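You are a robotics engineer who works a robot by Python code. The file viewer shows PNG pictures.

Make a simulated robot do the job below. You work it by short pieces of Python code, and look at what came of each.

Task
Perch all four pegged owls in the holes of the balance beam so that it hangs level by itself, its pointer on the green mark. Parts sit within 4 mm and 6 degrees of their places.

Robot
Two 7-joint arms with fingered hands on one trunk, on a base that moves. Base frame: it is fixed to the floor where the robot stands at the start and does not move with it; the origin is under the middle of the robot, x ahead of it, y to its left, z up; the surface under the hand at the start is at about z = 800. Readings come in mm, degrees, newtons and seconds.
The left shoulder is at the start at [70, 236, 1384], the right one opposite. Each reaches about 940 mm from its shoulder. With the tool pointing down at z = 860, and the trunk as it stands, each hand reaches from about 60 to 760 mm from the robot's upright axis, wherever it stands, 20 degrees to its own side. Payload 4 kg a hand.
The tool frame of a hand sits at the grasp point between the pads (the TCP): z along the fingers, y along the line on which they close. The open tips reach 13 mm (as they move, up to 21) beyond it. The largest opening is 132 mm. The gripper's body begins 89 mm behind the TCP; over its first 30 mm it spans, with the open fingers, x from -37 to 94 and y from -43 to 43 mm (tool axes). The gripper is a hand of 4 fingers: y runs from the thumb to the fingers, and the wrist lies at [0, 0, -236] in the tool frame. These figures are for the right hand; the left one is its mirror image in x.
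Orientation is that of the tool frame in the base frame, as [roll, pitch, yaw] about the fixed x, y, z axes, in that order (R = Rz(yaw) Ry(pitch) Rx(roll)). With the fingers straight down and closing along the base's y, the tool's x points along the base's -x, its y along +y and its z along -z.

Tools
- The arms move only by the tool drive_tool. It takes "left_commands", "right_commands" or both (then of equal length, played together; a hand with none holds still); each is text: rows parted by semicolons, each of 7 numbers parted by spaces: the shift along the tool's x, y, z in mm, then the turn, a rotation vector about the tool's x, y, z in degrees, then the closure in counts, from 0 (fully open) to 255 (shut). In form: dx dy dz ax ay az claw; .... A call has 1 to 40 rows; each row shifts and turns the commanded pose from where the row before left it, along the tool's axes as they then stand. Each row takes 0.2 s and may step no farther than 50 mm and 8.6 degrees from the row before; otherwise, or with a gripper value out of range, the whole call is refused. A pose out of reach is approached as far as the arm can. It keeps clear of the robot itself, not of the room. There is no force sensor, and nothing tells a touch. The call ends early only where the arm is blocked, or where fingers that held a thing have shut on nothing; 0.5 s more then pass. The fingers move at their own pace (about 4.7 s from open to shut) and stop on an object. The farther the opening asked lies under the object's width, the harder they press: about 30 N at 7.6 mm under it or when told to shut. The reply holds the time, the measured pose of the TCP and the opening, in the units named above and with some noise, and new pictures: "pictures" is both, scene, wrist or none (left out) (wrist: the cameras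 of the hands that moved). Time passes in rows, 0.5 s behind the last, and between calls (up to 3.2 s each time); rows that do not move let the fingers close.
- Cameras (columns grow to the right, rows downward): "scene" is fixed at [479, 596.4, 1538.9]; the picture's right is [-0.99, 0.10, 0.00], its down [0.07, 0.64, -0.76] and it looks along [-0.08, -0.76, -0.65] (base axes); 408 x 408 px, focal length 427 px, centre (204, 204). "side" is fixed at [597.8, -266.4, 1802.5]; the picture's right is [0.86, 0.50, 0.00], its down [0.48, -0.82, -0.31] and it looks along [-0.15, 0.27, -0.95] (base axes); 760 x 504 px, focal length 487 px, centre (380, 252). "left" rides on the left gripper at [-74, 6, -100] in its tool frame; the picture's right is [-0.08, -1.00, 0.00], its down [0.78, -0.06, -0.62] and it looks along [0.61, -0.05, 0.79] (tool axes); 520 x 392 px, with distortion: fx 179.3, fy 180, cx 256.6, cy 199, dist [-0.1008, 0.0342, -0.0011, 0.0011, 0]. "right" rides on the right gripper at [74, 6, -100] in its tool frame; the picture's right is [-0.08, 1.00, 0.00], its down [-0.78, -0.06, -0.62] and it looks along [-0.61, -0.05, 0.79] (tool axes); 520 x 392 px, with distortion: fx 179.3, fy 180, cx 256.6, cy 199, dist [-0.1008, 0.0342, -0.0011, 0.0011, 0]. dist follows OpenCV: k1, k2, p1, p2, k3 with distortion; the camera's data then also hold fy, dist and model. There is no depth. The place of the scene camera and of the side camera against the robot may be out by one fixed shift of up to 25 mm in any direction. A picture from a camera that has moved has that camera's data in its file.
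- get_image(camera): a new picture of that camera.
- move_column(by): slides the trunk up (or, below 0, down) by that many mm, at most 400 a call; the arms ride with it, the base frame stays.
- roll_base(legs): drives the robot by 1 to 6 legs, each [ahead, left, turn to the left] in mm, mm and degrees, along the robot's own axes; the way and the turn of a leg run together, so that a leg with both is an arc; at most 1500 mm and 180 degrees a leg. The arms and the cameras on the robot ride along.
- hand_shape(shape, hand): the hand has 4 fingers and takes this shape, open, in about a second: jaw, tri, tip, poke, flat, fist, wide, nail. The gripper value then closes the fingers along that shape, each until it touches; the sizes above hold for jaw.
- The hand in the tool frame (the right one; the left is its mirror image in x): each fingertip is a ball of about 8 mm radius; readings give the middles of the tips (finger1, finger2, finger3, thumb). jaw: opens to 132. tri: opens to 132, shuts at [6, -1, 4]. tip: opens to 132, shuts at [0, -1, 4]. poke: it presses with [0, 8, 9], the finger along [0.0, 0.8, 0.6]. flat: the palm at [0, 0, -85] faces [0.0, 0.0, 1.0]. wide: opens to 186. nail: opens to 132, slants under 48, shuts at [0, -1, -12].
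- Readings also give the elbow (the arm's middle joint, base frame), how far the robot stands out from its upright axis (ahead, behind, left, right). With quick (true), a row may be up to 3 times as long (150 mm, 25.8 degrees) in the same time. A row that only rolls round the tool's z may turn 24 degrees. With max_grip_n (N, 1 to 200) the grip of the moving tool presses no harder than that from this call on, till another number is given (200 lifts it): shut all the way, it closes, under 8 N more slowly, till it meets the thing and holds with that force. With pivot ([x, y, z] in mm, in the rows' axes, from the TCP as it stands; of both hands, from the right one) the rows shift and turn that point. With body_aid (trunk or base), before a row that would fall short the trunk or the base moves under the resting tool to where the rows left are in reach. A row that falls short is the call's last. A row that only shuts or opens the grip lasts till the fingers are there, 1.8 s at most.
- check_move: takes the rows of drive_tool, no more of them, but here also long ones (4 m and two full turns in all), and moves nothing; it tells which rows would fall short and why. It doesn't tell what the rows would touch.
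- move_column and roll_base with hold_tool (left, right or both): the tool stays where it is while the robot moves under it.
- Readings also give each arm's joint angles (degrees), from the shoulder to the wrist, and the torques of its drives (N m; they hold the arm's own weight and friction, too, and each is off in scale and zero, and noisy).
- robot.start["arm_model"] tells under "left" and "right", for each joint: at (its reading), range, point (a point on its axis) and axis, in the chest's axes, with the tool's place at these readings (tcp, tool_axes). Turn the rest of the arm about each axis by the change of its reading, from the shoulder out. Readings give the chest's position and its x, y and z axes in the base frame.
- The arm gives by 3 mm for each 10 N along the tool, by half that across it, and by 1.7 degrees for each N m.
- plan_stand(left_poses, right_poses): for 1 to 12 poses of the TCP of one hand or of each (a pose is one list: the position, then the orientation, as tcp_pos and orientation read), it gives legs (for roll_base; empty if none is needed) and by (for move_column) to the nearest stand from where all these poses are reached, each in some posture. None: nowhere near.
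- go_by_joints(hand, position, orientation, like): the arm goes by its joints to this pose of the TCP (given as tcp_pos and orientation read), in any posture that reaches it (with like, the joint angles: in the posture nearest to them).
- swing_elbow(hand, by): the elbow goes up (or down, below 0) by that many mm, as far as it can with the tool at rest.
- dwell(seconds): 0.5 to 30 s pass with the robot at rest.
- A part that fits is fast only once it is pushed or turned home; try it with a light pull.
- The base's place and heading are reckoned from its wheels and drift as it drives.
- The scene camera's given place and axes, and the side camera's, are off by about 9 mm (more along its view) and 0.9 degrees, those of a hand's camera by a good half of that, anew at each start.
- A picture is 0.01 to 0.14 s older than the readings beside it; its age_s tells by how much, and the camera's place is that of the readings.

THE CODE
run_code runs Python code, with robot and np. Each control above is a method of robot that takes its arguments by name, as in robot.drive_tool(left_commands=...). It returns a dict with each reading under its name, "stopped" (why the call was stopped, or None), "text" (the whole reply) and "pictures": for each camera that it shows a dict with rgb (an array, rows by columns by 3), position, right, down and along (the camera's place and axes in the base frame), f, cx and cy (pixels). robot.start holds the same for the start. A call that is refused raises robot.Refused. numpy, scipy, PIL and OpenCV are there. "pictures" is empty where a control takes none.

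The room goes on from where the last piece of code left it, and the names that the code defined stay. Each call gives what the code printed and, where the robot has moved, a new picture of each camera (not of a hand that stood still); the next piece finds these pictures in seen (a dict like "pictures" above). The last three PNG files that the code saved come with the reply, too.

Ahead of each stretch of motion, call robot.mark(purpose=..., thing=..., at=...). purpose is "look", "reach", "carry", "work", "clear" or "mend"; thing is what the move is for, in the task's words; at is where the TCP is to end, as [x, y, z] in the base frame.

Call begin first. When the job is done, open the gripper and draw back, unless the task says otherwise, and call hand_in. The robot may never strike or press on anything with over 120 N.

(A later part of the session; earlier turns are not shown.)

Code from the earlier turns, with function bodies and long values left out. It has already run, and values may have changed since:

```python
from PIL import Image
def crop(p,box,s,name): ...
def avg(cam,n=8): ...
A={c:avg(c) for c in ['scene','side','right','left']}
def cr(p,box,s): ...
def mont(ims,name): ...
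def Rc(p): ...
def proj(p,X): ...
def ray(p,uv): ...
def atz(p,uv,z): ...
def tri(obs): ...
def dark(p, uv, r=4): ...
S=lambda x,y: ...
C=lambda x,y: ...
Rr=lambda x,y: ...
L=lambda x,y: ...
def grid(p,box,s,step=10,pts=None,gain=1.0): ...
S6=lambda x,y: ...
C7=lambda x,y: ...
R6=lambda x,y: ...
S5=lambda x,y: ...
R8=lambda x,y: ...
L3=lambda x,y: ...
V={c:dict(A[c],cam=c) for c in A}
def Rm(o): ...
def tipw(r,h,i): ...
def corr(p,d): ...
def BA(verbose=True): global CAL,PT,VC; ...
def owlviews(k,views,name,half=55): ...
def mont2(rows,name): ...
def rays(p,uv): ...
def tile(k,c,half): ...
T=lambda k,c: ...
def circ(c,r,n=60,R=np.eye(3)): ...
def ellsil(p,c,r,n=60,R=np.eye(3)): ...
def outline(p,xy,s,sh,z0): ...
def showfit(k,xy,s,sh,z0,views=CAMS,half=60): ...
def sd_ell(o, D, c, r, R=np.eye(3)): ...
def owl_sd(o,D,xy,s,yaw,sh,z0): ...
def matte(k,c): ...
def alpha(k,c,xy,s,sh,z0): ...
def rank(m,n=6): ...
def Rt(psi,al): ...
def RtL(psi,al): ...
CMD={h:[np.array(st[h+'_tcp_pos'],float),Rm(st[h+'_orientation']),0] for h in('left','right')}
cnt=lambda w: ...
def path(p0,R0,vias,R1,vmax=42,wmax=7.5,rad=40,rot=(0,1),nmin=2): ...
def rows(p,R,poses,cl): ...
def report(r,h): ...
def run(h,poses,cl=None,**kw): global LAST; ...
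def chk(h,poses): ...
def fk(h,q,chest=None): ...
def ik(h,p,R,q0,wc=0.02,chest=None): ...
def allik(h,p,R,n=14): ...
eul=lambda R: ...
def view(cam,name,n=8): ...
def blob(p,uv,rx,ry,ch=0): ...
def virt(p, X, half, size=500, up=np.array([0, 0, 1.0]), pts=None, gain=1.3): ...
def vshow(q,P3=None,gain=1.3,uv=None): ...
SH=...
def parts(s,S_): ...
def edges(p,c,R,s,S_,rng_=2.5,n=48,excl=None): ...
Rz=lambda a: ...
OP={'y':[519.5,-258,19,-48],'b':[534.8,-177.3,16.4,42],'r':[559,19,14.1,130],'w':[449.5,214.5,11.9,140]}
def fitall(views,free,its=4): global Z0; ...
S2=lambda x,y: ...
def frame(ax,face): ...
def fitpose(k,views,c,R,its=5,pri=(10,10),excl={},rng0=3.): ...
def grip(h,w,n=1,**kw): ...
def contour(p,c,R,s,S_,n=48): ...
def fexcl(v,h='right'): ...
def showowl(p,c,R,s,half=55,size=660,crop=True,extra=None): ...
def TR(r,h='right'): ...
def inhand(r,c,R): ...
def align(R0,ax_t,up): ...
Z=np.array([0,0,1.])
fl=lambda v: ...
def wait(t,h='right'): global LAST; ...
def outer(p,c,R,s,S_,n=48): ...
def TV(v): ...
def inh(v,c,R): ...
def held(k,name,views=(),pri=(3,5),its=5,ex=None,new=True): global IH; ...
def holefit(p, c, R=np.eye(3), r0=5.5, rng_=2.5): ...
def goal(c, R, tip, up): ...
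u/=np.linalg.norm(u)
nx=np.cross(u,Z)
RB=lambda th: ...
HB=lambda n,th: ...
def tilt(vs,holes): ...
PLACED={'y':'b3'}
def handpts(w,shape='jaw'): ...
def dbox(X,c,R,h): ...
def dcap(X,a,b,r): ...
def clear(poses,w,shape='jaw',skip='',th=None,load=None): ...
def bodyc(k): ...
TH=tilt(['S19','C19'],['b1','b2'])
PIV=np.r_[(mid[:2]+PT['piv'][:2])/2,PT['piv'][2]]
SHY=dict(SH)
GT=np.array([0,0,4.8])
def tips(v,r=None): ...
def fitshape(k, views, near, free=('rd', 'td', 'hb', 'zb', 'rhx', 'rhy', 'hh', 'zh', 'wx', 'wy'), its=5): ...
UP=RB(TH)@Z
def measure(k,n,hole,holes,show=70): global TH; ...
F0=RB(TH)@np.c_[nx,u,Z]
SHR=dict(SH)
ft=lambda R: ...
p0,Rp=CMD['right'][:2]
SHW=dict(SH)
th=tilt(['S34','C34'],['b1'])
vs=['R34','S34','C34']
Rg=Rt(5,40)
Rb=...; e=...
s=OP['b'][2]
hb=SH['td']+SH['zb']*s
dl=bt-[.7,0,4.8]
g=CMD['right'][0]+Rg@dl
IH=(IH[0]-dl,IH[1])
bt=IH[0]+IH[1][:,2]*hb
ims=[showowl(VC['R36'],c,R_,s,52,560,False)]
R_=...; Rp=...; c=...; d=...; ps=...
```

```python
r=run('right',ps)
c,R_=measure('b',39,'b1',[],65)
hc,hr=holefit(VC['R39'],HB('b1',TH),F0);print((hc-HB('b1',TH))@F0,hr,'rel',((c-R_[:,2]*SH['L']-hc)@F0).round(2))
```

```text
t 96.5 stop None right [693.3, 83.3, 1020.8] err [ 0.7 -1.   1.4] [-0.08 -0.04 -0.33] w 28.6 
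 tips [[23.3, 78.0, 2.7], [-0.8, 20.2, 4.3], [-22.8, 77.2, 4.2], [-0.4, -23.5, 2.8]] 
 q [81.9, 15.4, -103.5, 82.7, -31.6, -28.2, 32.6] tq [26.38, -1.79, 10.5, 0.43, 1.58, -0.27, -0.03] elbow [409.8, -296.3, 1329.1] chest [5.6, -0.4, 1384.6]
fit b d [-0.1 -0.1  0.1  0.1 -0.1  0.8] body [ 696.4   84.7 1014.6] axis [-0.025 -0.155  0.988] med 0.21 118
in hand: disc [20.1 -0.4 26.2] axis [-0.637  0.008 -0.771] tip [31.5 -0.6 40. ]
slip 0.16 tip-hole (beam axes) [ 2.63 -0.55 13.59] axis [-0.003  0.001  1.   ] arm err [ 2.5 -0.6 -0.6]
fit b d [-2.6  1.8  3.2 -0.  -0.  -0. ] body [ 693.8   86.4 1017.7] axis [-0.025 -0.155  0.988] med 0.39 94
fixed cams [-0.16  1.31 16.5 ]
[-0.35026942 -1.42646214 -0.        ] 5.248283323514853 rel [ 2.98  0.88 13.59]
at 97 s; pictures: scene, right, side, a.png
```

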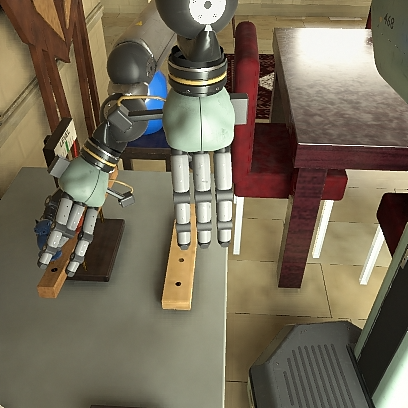

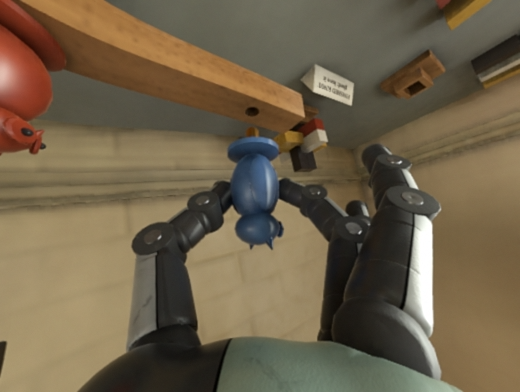

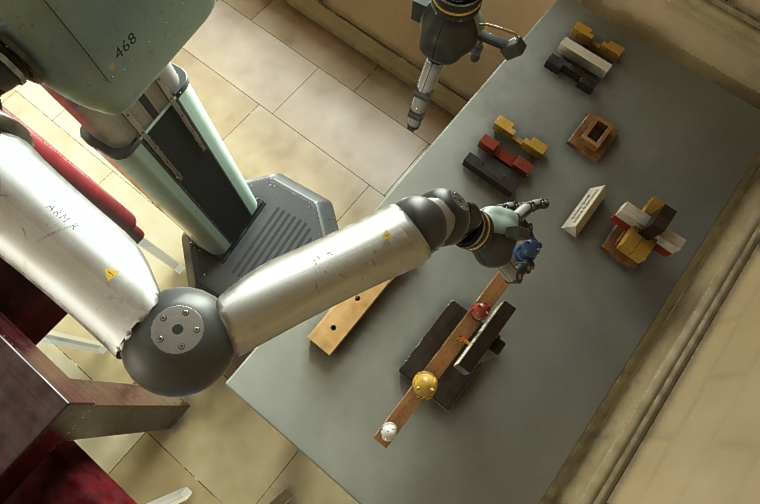

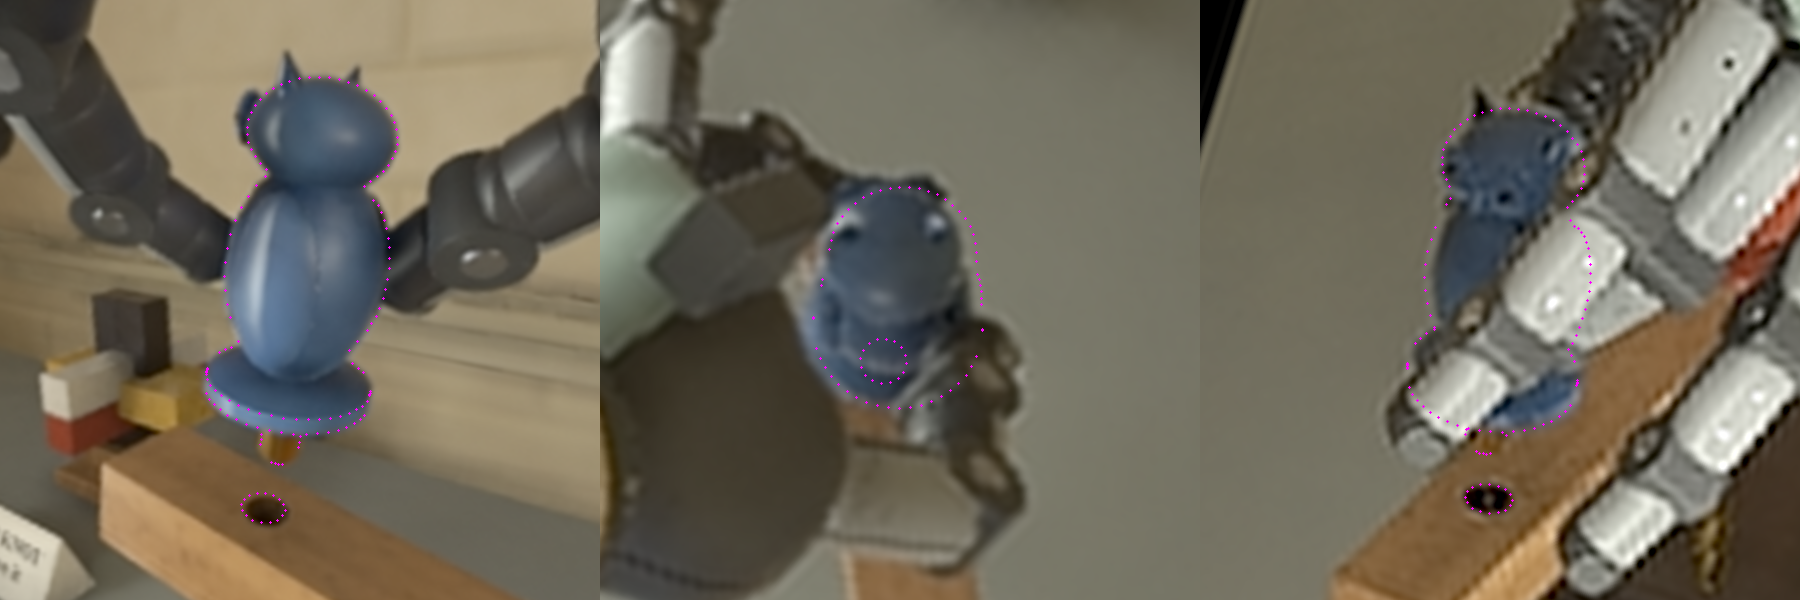

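```python
p0=CMD['right'][0];Rp=CMD['right'][1];d_=F0@[-1.2,.1,0]
r=run('right',path(p0,Rp,[p0+d_-UP*11.5],Rp,vmax=4.5))
c,R_=measure('b',40,'b1',[],55)
q=virt(VC['R40'],HB('b1',TH),18,700,up=UP);mont([vshow(q,np.r_[circ(HB('b1',TH),5.3,24,F0),circ(c-R_[:,2]*SH['L'],3.3,12,R_)],1.6)],'b.png')
```

```text
t 97.7 stop None right [692.9, 85.1, 1007.0] err [ 1.2 -1.2 -1.1] [-0.08 -0.04 -0.33] w 28.6 
 tips [[23.3, 78.0, 2.7], [-0.8, 20.2, 4.3], [-22.8, 77.2, 4.2], [-0.4, -23.5, 2.8]] 
 q [80.7, 14.8, -104.1, 81.5, -30.1, -28.4, 31.6] tq [25.7, -1.85, 10.23, 0.68, 1.71, -0.33, -0.02] elbow [408.5, -295.6, 1321.5] chest [5.6, -0.3, 1384.6]
fit b d [-0.1 -0.   0.  -0.1  0.4  0.1] body [ 694.5   86.9 1002.5] axis [-0.019 -0.155  0.988] med 0.19 118
in hand: disc [20.3 -0.3 25.9] axis [-0.643  0.006 -0.766] tip [31.8 -0.4 39.6]
slip 0.33 tip-hole (beam axes) [ 0.16 -0.52  1.34] axis [0.003 0.002 1.   ] arm err [ 1.7 -0.4 -1.3]
fit b d [-1.4  1.3  3.7 -0.  -0.1 -0. ] body [ 693.1   88.2 1006.2] axis [-0.02  -0.155  0.988] med 0.31 92
fixed cams [-1.35  1.11  4.86]
at 98 s; pictures: scene, right, side, a.png, b.png
```

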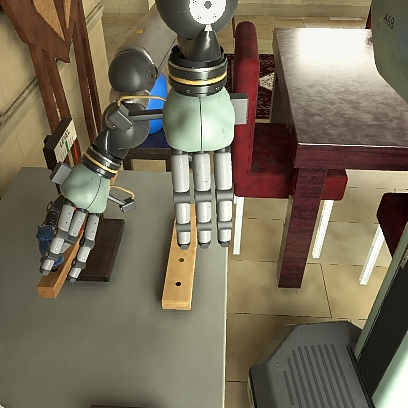

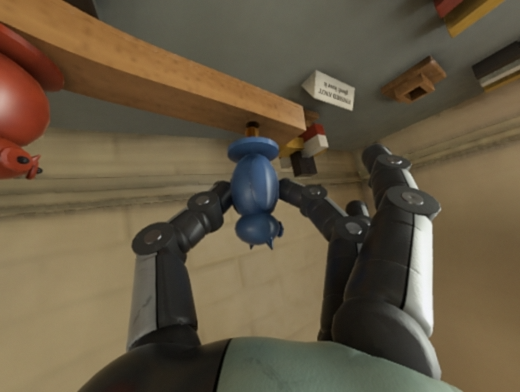

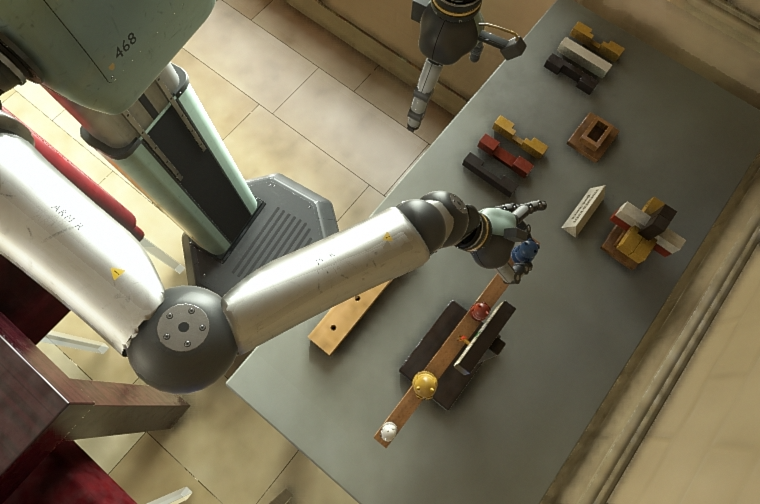

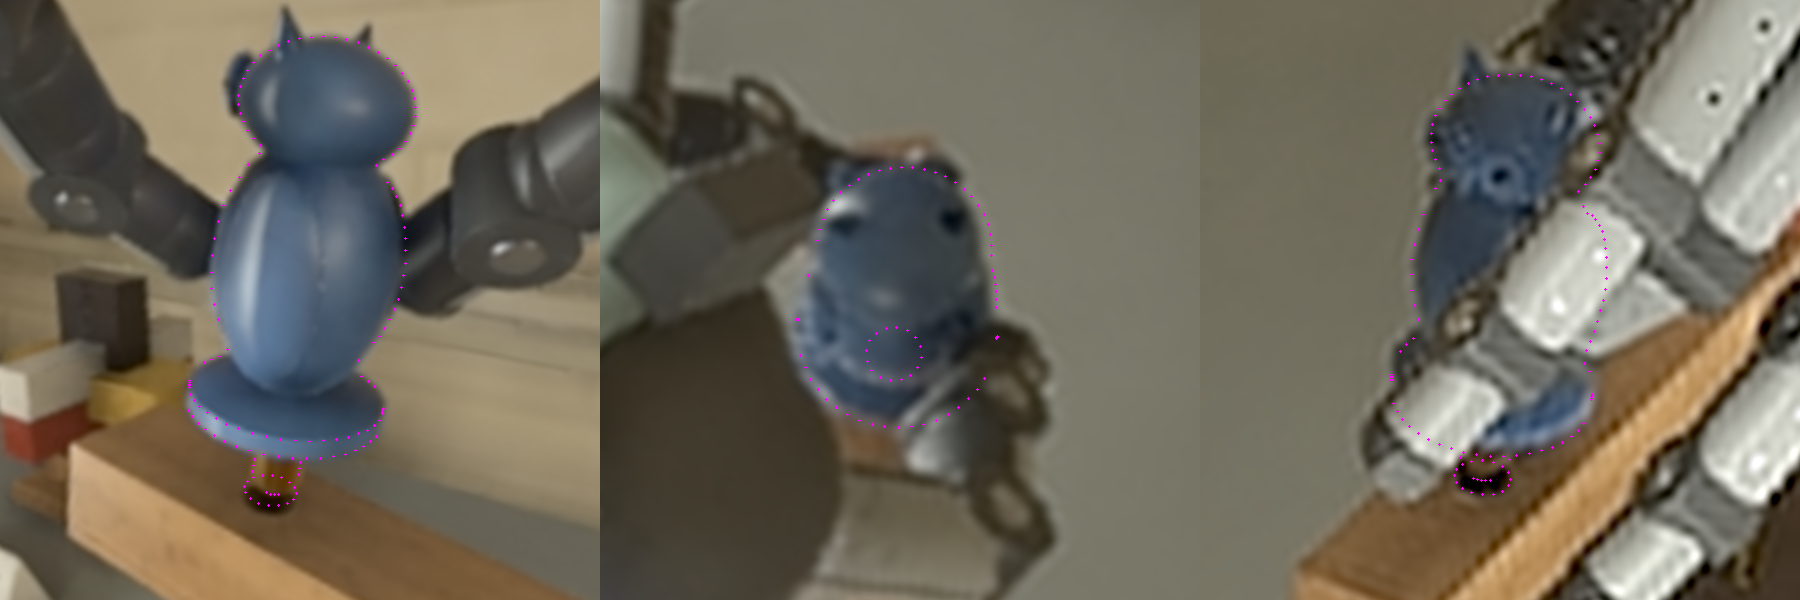

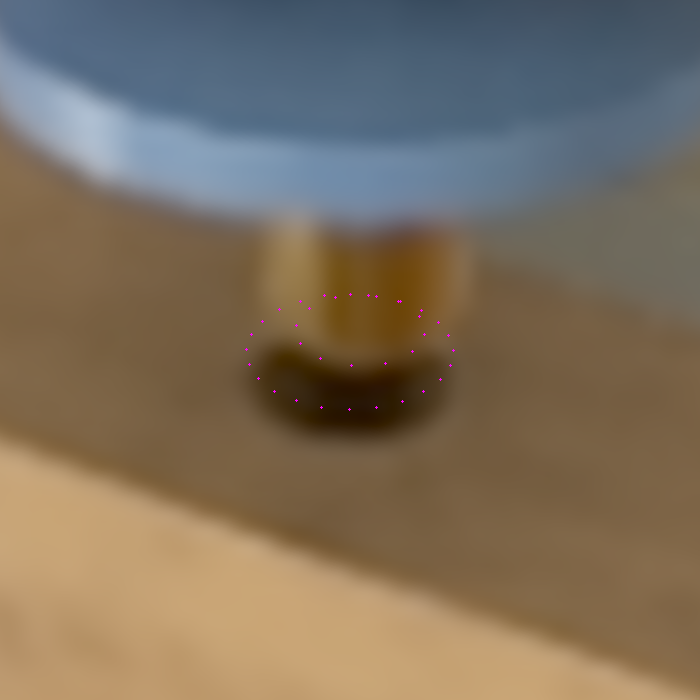

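```python
p0=CMD['right'][0];d_=F0@[-.05,.5,0]
r=run('right',path(p0,Rp,[p0+d_-UP*1.5,p0+d_-UP*19.3],Rp,vmax=4,rad=1))
c,R_=measure('b',41,'b1',[],55)
print('beam moved?',np.abs(V['S41']['rgb'][365:450,365:445]-V['S40']['rgb'][365:450,365:445]).mean(),np.abs(V['C41']['rgb'][282:300,35:62]-V['C40']['rgb'][282:300,35:62]).mean())
```

```text
t 99.4 stop None right [693.7, 89.8, 989.1] err [ 1.6 -0.1 -0. ] [-0.02 -0.02 -0.26] w 28.6 
 tips [[23.3, 78.0, 2.7], [-0.8, 20.2, 4.3], [-22.8, 77.2, 4.2], [-0.4, -23.5, 2.8]] 
 q [78.8, 13.7, -105.0, 79.3, -27.8, -28.4, 30.0] tq [25.8, -2.57, 10.06, 0.57, 1.77, -0.41, -0.02] elbow [407.8, -287.5, 1310.3] chest [5.6, -0.4, 1384.5]
fit b d [ 0.1  0.   0.   0.2 -0.5 -0.8] body [694.6  90.9 983.7] axis [-0.031 -0.158  0.987] med 0.19 111
in hand: disc [20.  -0.4 26.2] axis [-0.633  0.007 -0.774] tip [31.3 -0.5 40. ]
slip 0.42 tip-hole (beam axes) [  0.22   0.62 -17.81] axis [-0.008 -0.003  1.   ] arm err [ 1.2  0.  -1.1]
fit b d [-1.3  0.8  3.5 -0.   0.   0. ] body [693.4  91.7 987.3] axis [-0.031 -0.157  0.987] med 0.44 83
fixed cams [ -1.15   1.77 -14.42]
beam moved? 0.45949142156862743 3.7055898491083674
at 99 s; pictures: scene, right, side, a.png
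```

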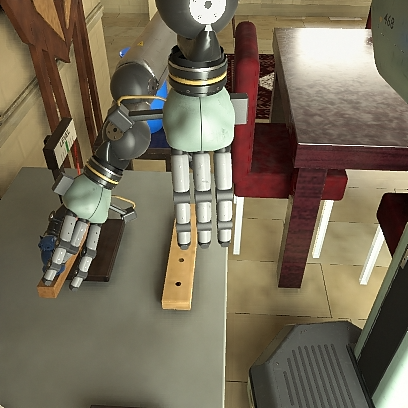

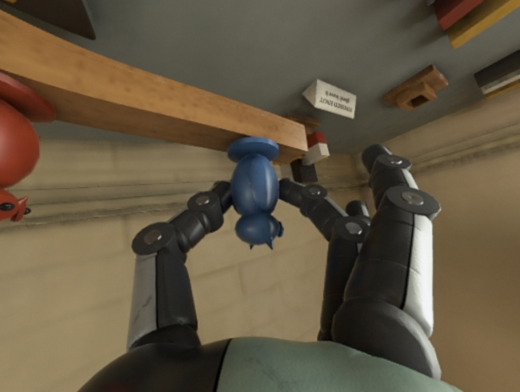

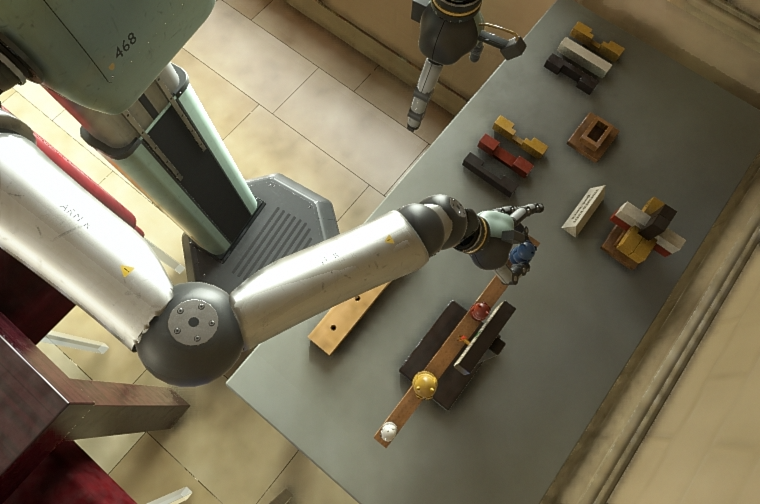

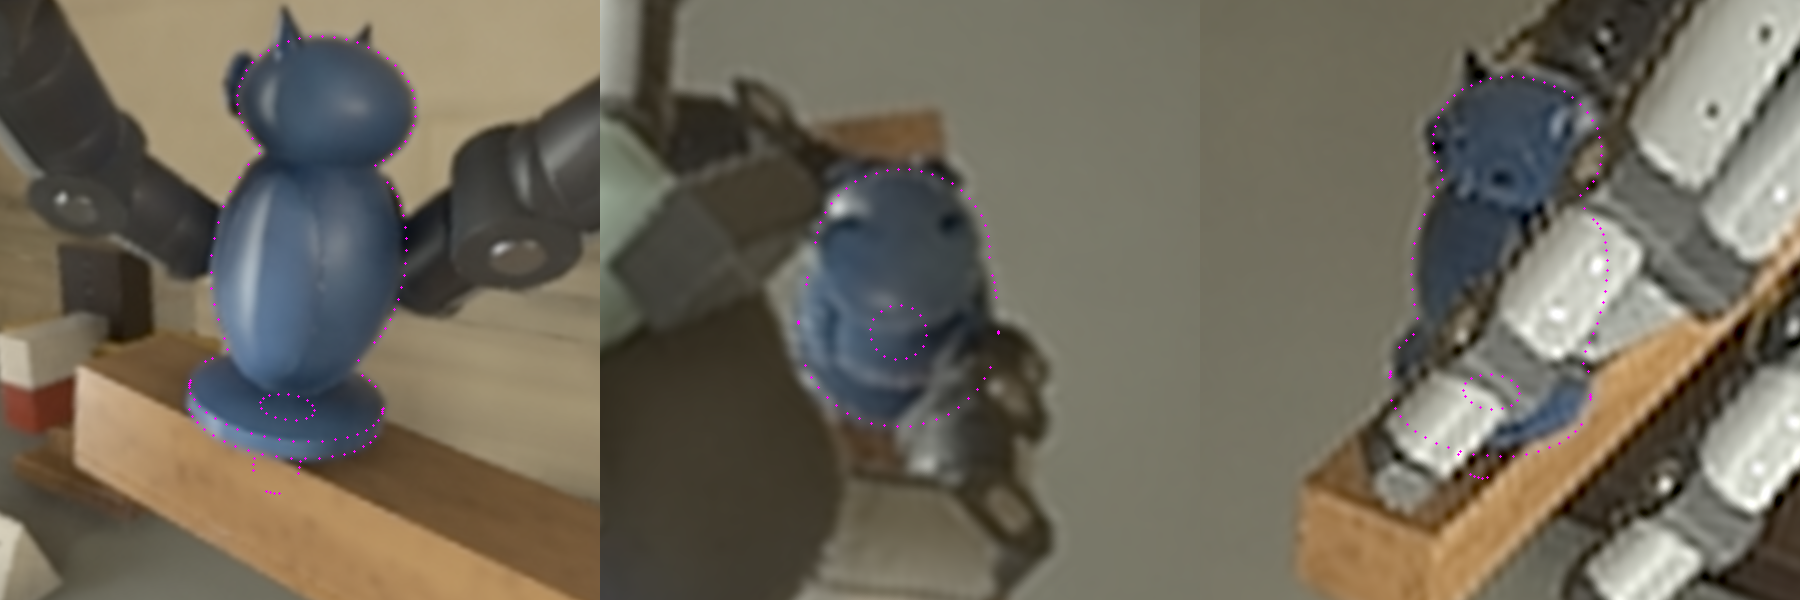

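```python
p0,Rp=CMD['right'][:2];p1=p0-UP*1.5
n=9;kk=np.arange(n)+.5;v=np.minimum(1,np.minimum(kk+.3,n-kk+.3)/3);ss=np.cumsum(v)/v.sum()
ps=[(p1,Rp)]+[(PIV+RB(-TH*a)@(p1-PIV),RB(-TH*a)@Rp) for a in ss]
robot.mark(purpose='carry',thing='blue owl',at=fl(ps[-1][0]))
r=run('right',ps)
c,R_,d=held('b','R42');print(d,c-PT['b1'])
if d<2:
    p0,Rp=CMD['right'][:2];back=p0-Rp[:,2]*45-ft(Rp)*95
    robot.mark(purpose='clear',thing='blue owl',at=fl(back))
    r=grip('right',64)
view('right','R43');view('side','S43');view('scene','C43')
PLACED['b']='b1'
ends=['bLf','bRn','bRf','ptip','bLn']
mont([grid(VC['S43'],(360,230,550,470),4,20,pts=proj(VC['S43'],[PT[n] for n in ends])),grid(VC['C43'],(30,110,140,315),5,20,pts=proj(VC['C43'],[PT[n] for n in ends]))],'a.png')
```

```text
t 101.7 stop None right [692.3, 86.5, 958.3] err [ 0.6 -0.1  0.1] [ 0.02  0.03 -0.05] w 28.6 
 tips [[23.3, 78.0, 2.7], [-0.8, 20.2, 4.3], [-22.8, 77.2, 4.2], [-0.4, -23.5, 2.8]] 
 q [79.0, 7.4, -107.0, 72.2, -35.3, -28.5, 30.6] tq [25.03, -2.58, 8.85, -0.25, 1.08, -0.48, -0.07] elbow [406.9, -251.1, 1311.9] chest [5.4, 0.0, 1384.7]
fit b d [ 0.2  0.1 -0.   0.4 -0.3  0.4] body [693.8  85.8 953.4] axis [-0.01 -0.01  1.  ] med 0.19 112
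in hand: disc [19.6 -0.2 26.5] axis [-0.627  0.004 -0.779] tip [30.9 -0.3 40.4]
0.47555878009933494 [-0.06469413 -0.21208402 -0.63975639]
t 103.4 stop None right [692.2, 86.4, 958.5] err [ 0.5 -0.2  0.3] [-0.05 -0.01 -0.12] w 63.5 
 tips [[22.8, 96.3, -7.1], [0.0, 39.7, 4.9], [-22.8, 101.9, -12.1], [-0.7, -40.4, 3.8]] 
 q [79.0, 7.4, -107.0, 72.3, -35.4, -28.6, 30.7] tq [25.26, -2.53, 8.93, 0.29, 1.19, -0.31, 0.02] elbow [406.9, -251.1, 1311.9] chest [5.4, -0.1, 1384.7]
at 103 s; pictures: scene, right, side, a.png
```

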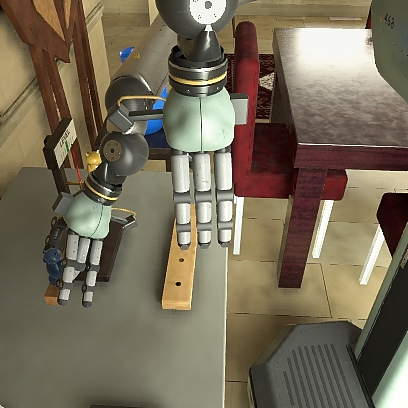

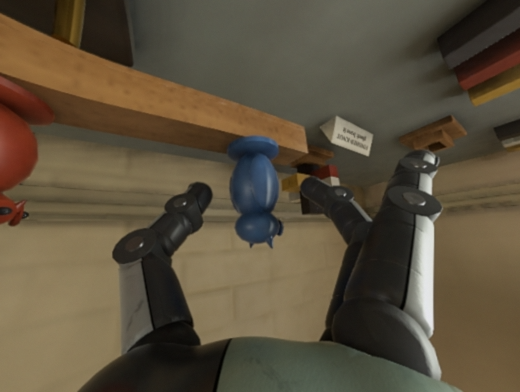

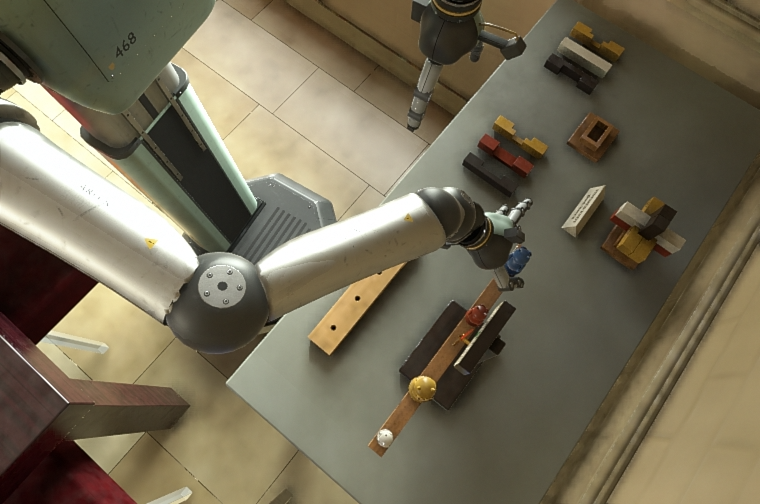

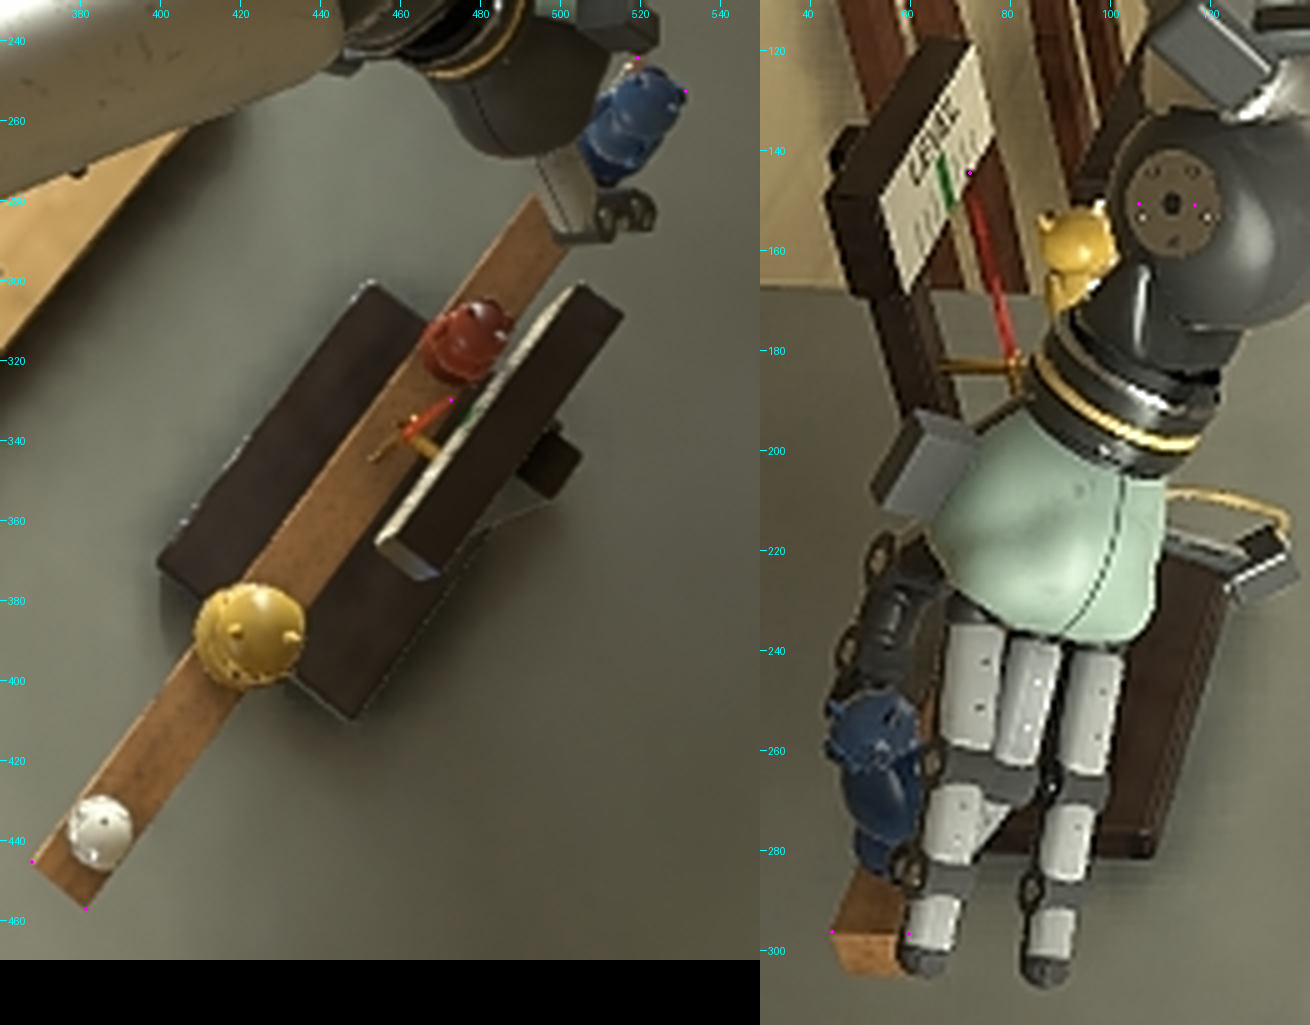

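```python
TH=0.0
end=np.array([520,-70,1000.]);Re=Rt(8,40)
ps=path(p0,Rp,[p0-Rp[:,2]*35-ft(Rp)*75,end],Re,vmax=26,wmax=4,rad=40,rot=(.3,1))
cl=[cnt(64)]*3+[0]*(len(ps)-3)
clear(ps[:5],75,'tip');clear(ps[5:],132,'tip')
robot.mark(purpose='clear',thing='blue owl',at=fl(end))
r=run('right',ps,cl)
view('side','S44');view('scene','C44')
r=wait(3.0)
view('right','R45');view('side','S45');view('scene','C45')
print('change in 3 s',np.abs(V['C45']['rgb'][130:310,35:125]-V['C44']['rgb'][130:310,35:125]).mean())
SHB=dict(SH);F0=np.c_[nx,u,Z];ims=[]
for k,S_,yaw in(('b',SHB,72),('r',SHR,65),('y',SHY,-62),('w',SHW,195)):
    SH.update(S_);vs=['S45','C45'];c,R_=fitpose(k,vs,PT[PLACED[k]],Rz(yaw),4,pri=(2,2));print(k,((c-PT[PLACED[k]])@F0).round(1),round(float(np.degrees(np.arccos(R_[2,2]))),1))
    ims.append(showowl(VC['C45'],PT[PLACED[k]],Rz(yaw),OP[k][2],55,480))
mont(ims,'b.png')
mont([vshow(virt(VC['R45'],PIV,250,900)),grid(VC['C45'],(30,110,140,315),4.4,20,pts=proj(VC['C45'],[PT[n] for n in ends]))],'a.png')
mont([Image.fromarray(np.clip(np.abs(V['S45']['rgb']-A['side']['rgb'])*3,0,255).astype(np.uint8)),Image.fromarray(np.clip(np.abs(V['C45']['rgb']-A['scene']['rgb'])*3,0,255).astype(np.uint8))],'c.png')
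```

```text
{'r': 12, 'b': 19, 'beam': 23, 'lefthand': 46, 'rod': 65, 'sign': 66}
{'r': 33, 'rod': 56, 'beam': 62}
t 107.0 stop None right [520.4, -68.7, 999.8] err [ 0.4  1.3 -0.2] [ 0.  -0.  -0.4] w 131.9 
 tips [[23.2, 103.1, -12.3], [0.0, 74.1, 4.4], [-22.8, 101.9, -12.1], [0.2, -76.1, 4.4]] 
 q [78.9, 28.5, -103.0, 120.5, -71.5, -57.4, 78.9] tq [20.47, -0.81, 8.61, 1.63, 0.45, -0.63, -0.05] elbow [382.4, -374.4, 1317.4] chest [4.7, 1.3, 1385.1]
t 110.0 stop None right [521.4, -68.5, 999.6] err [ 1.4  1.5 -0.4] [ 0.   0.  -0.5] w 131.9 
 tips [[23.2, 103.1, -12.3], [0.0, 74.1, 4.4], [-22.8, 101.9, -12.1], [0.2, -76.1, 4.4]] 
 q [79.0, 28.6, -103.0, 120.5, -71.4, -57.3, 78.8] tq [19.99, -1.35, 8.41, 1.74, 0.35, -0.71, -0.03] elbow [384.7, -374.6, 1314.9] chest [4.7, 1.2, 1385.1]
change in 3 s 0.3961625514403292
fit b d [-0.7  0.7  0.1 -0.5 -1.3  0.4] body [693.4  87.  954.2] axis [-0.023  0.008  1.   ] med 0.21 155
b [-0.1  0.4  0.1] 1.4
fit r d [1.1 0.1 0.7 0.3 0.5 0.2] body [677.2 -36.4 949.9] axis [ 0.008 -0.005  1.   ] med 0.37 145
r [0.9 0.4 0.7] 0.5
fit y d [ 0.3 -1.7  1.   1.  -0.4  3.5] body [ 654.1 -192.5  957.6] axis [-0.007 -0.017  1.   ] med 0.31 154
y [ 0.7 -1.1  1. ] 1.1
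fit w d [ 0.3 -0.1  0.1  2.  -0.1 -0.1] body [ 639.4 -290.2  945.8] axis [-0.002 -0.035  0.999] med 0.2 141
w [0.2 0.6 0.1] 2.0
at 110 s; pictures: scene, right, side, b.png, a.png, c.png
```

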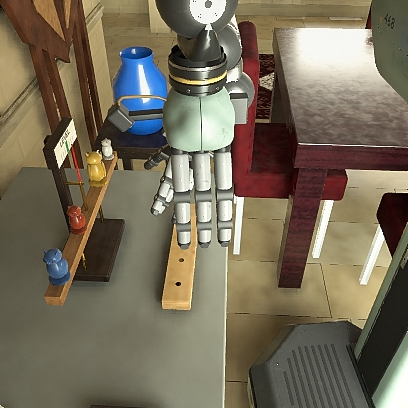

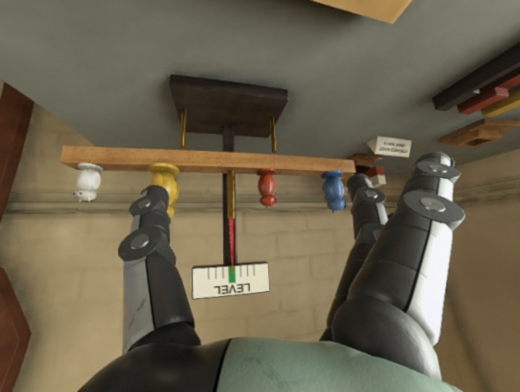

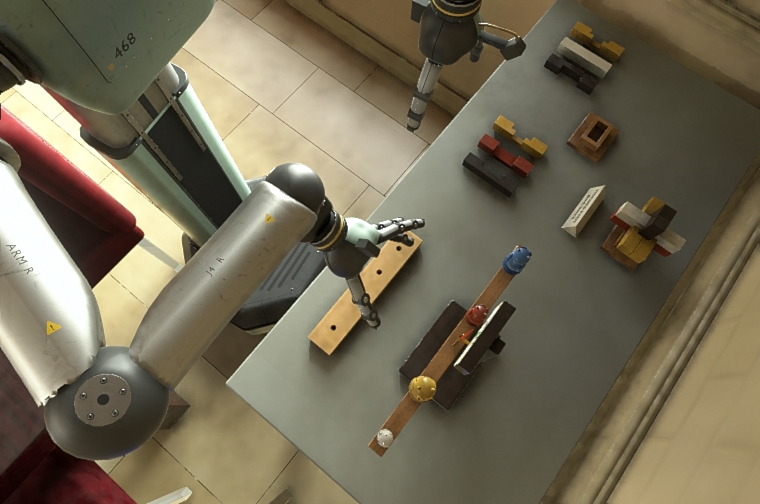

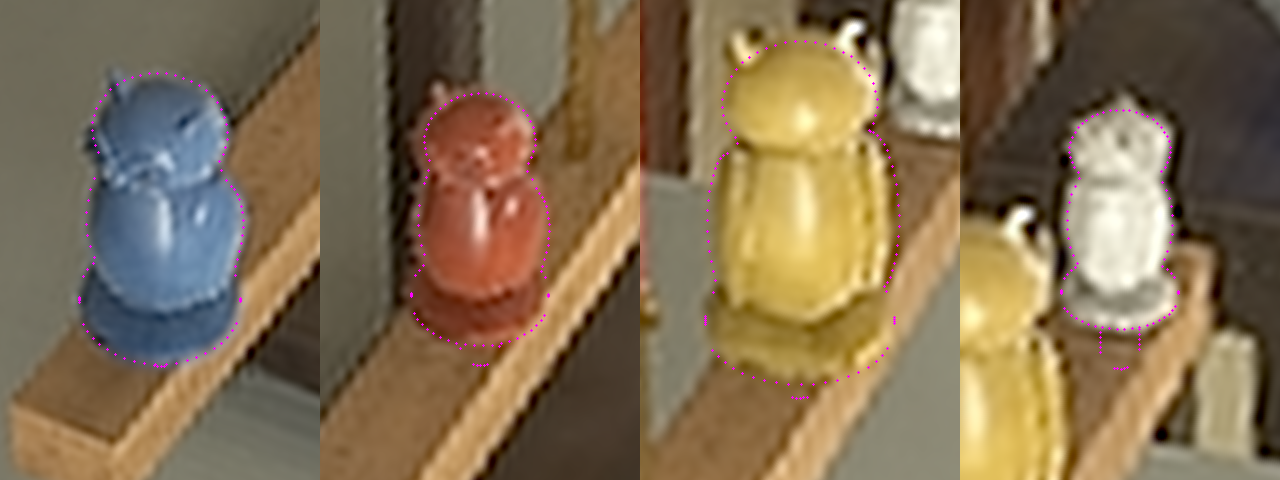

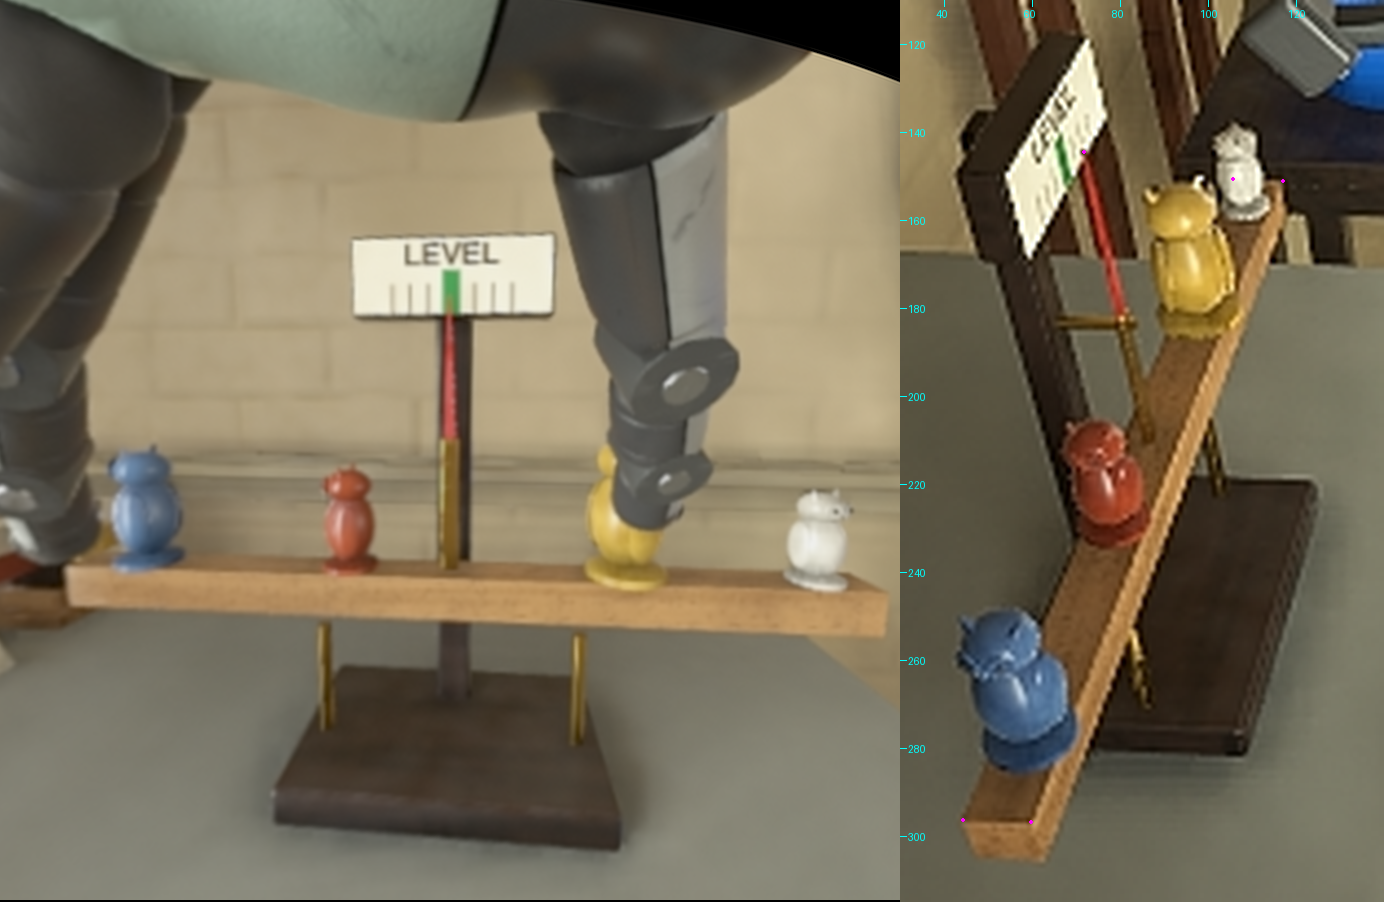

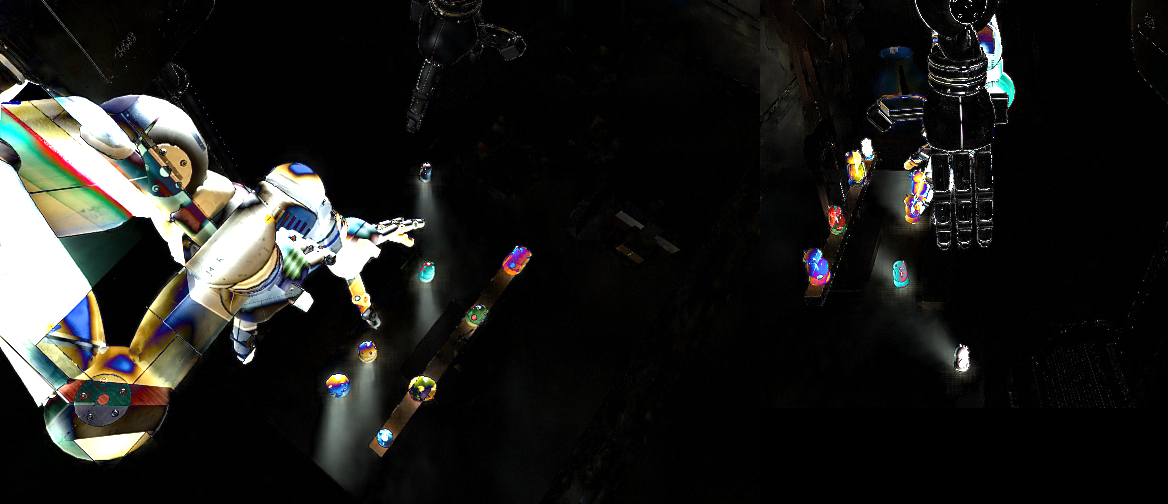

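Request:
hand_in()

```text
Handed in.
```

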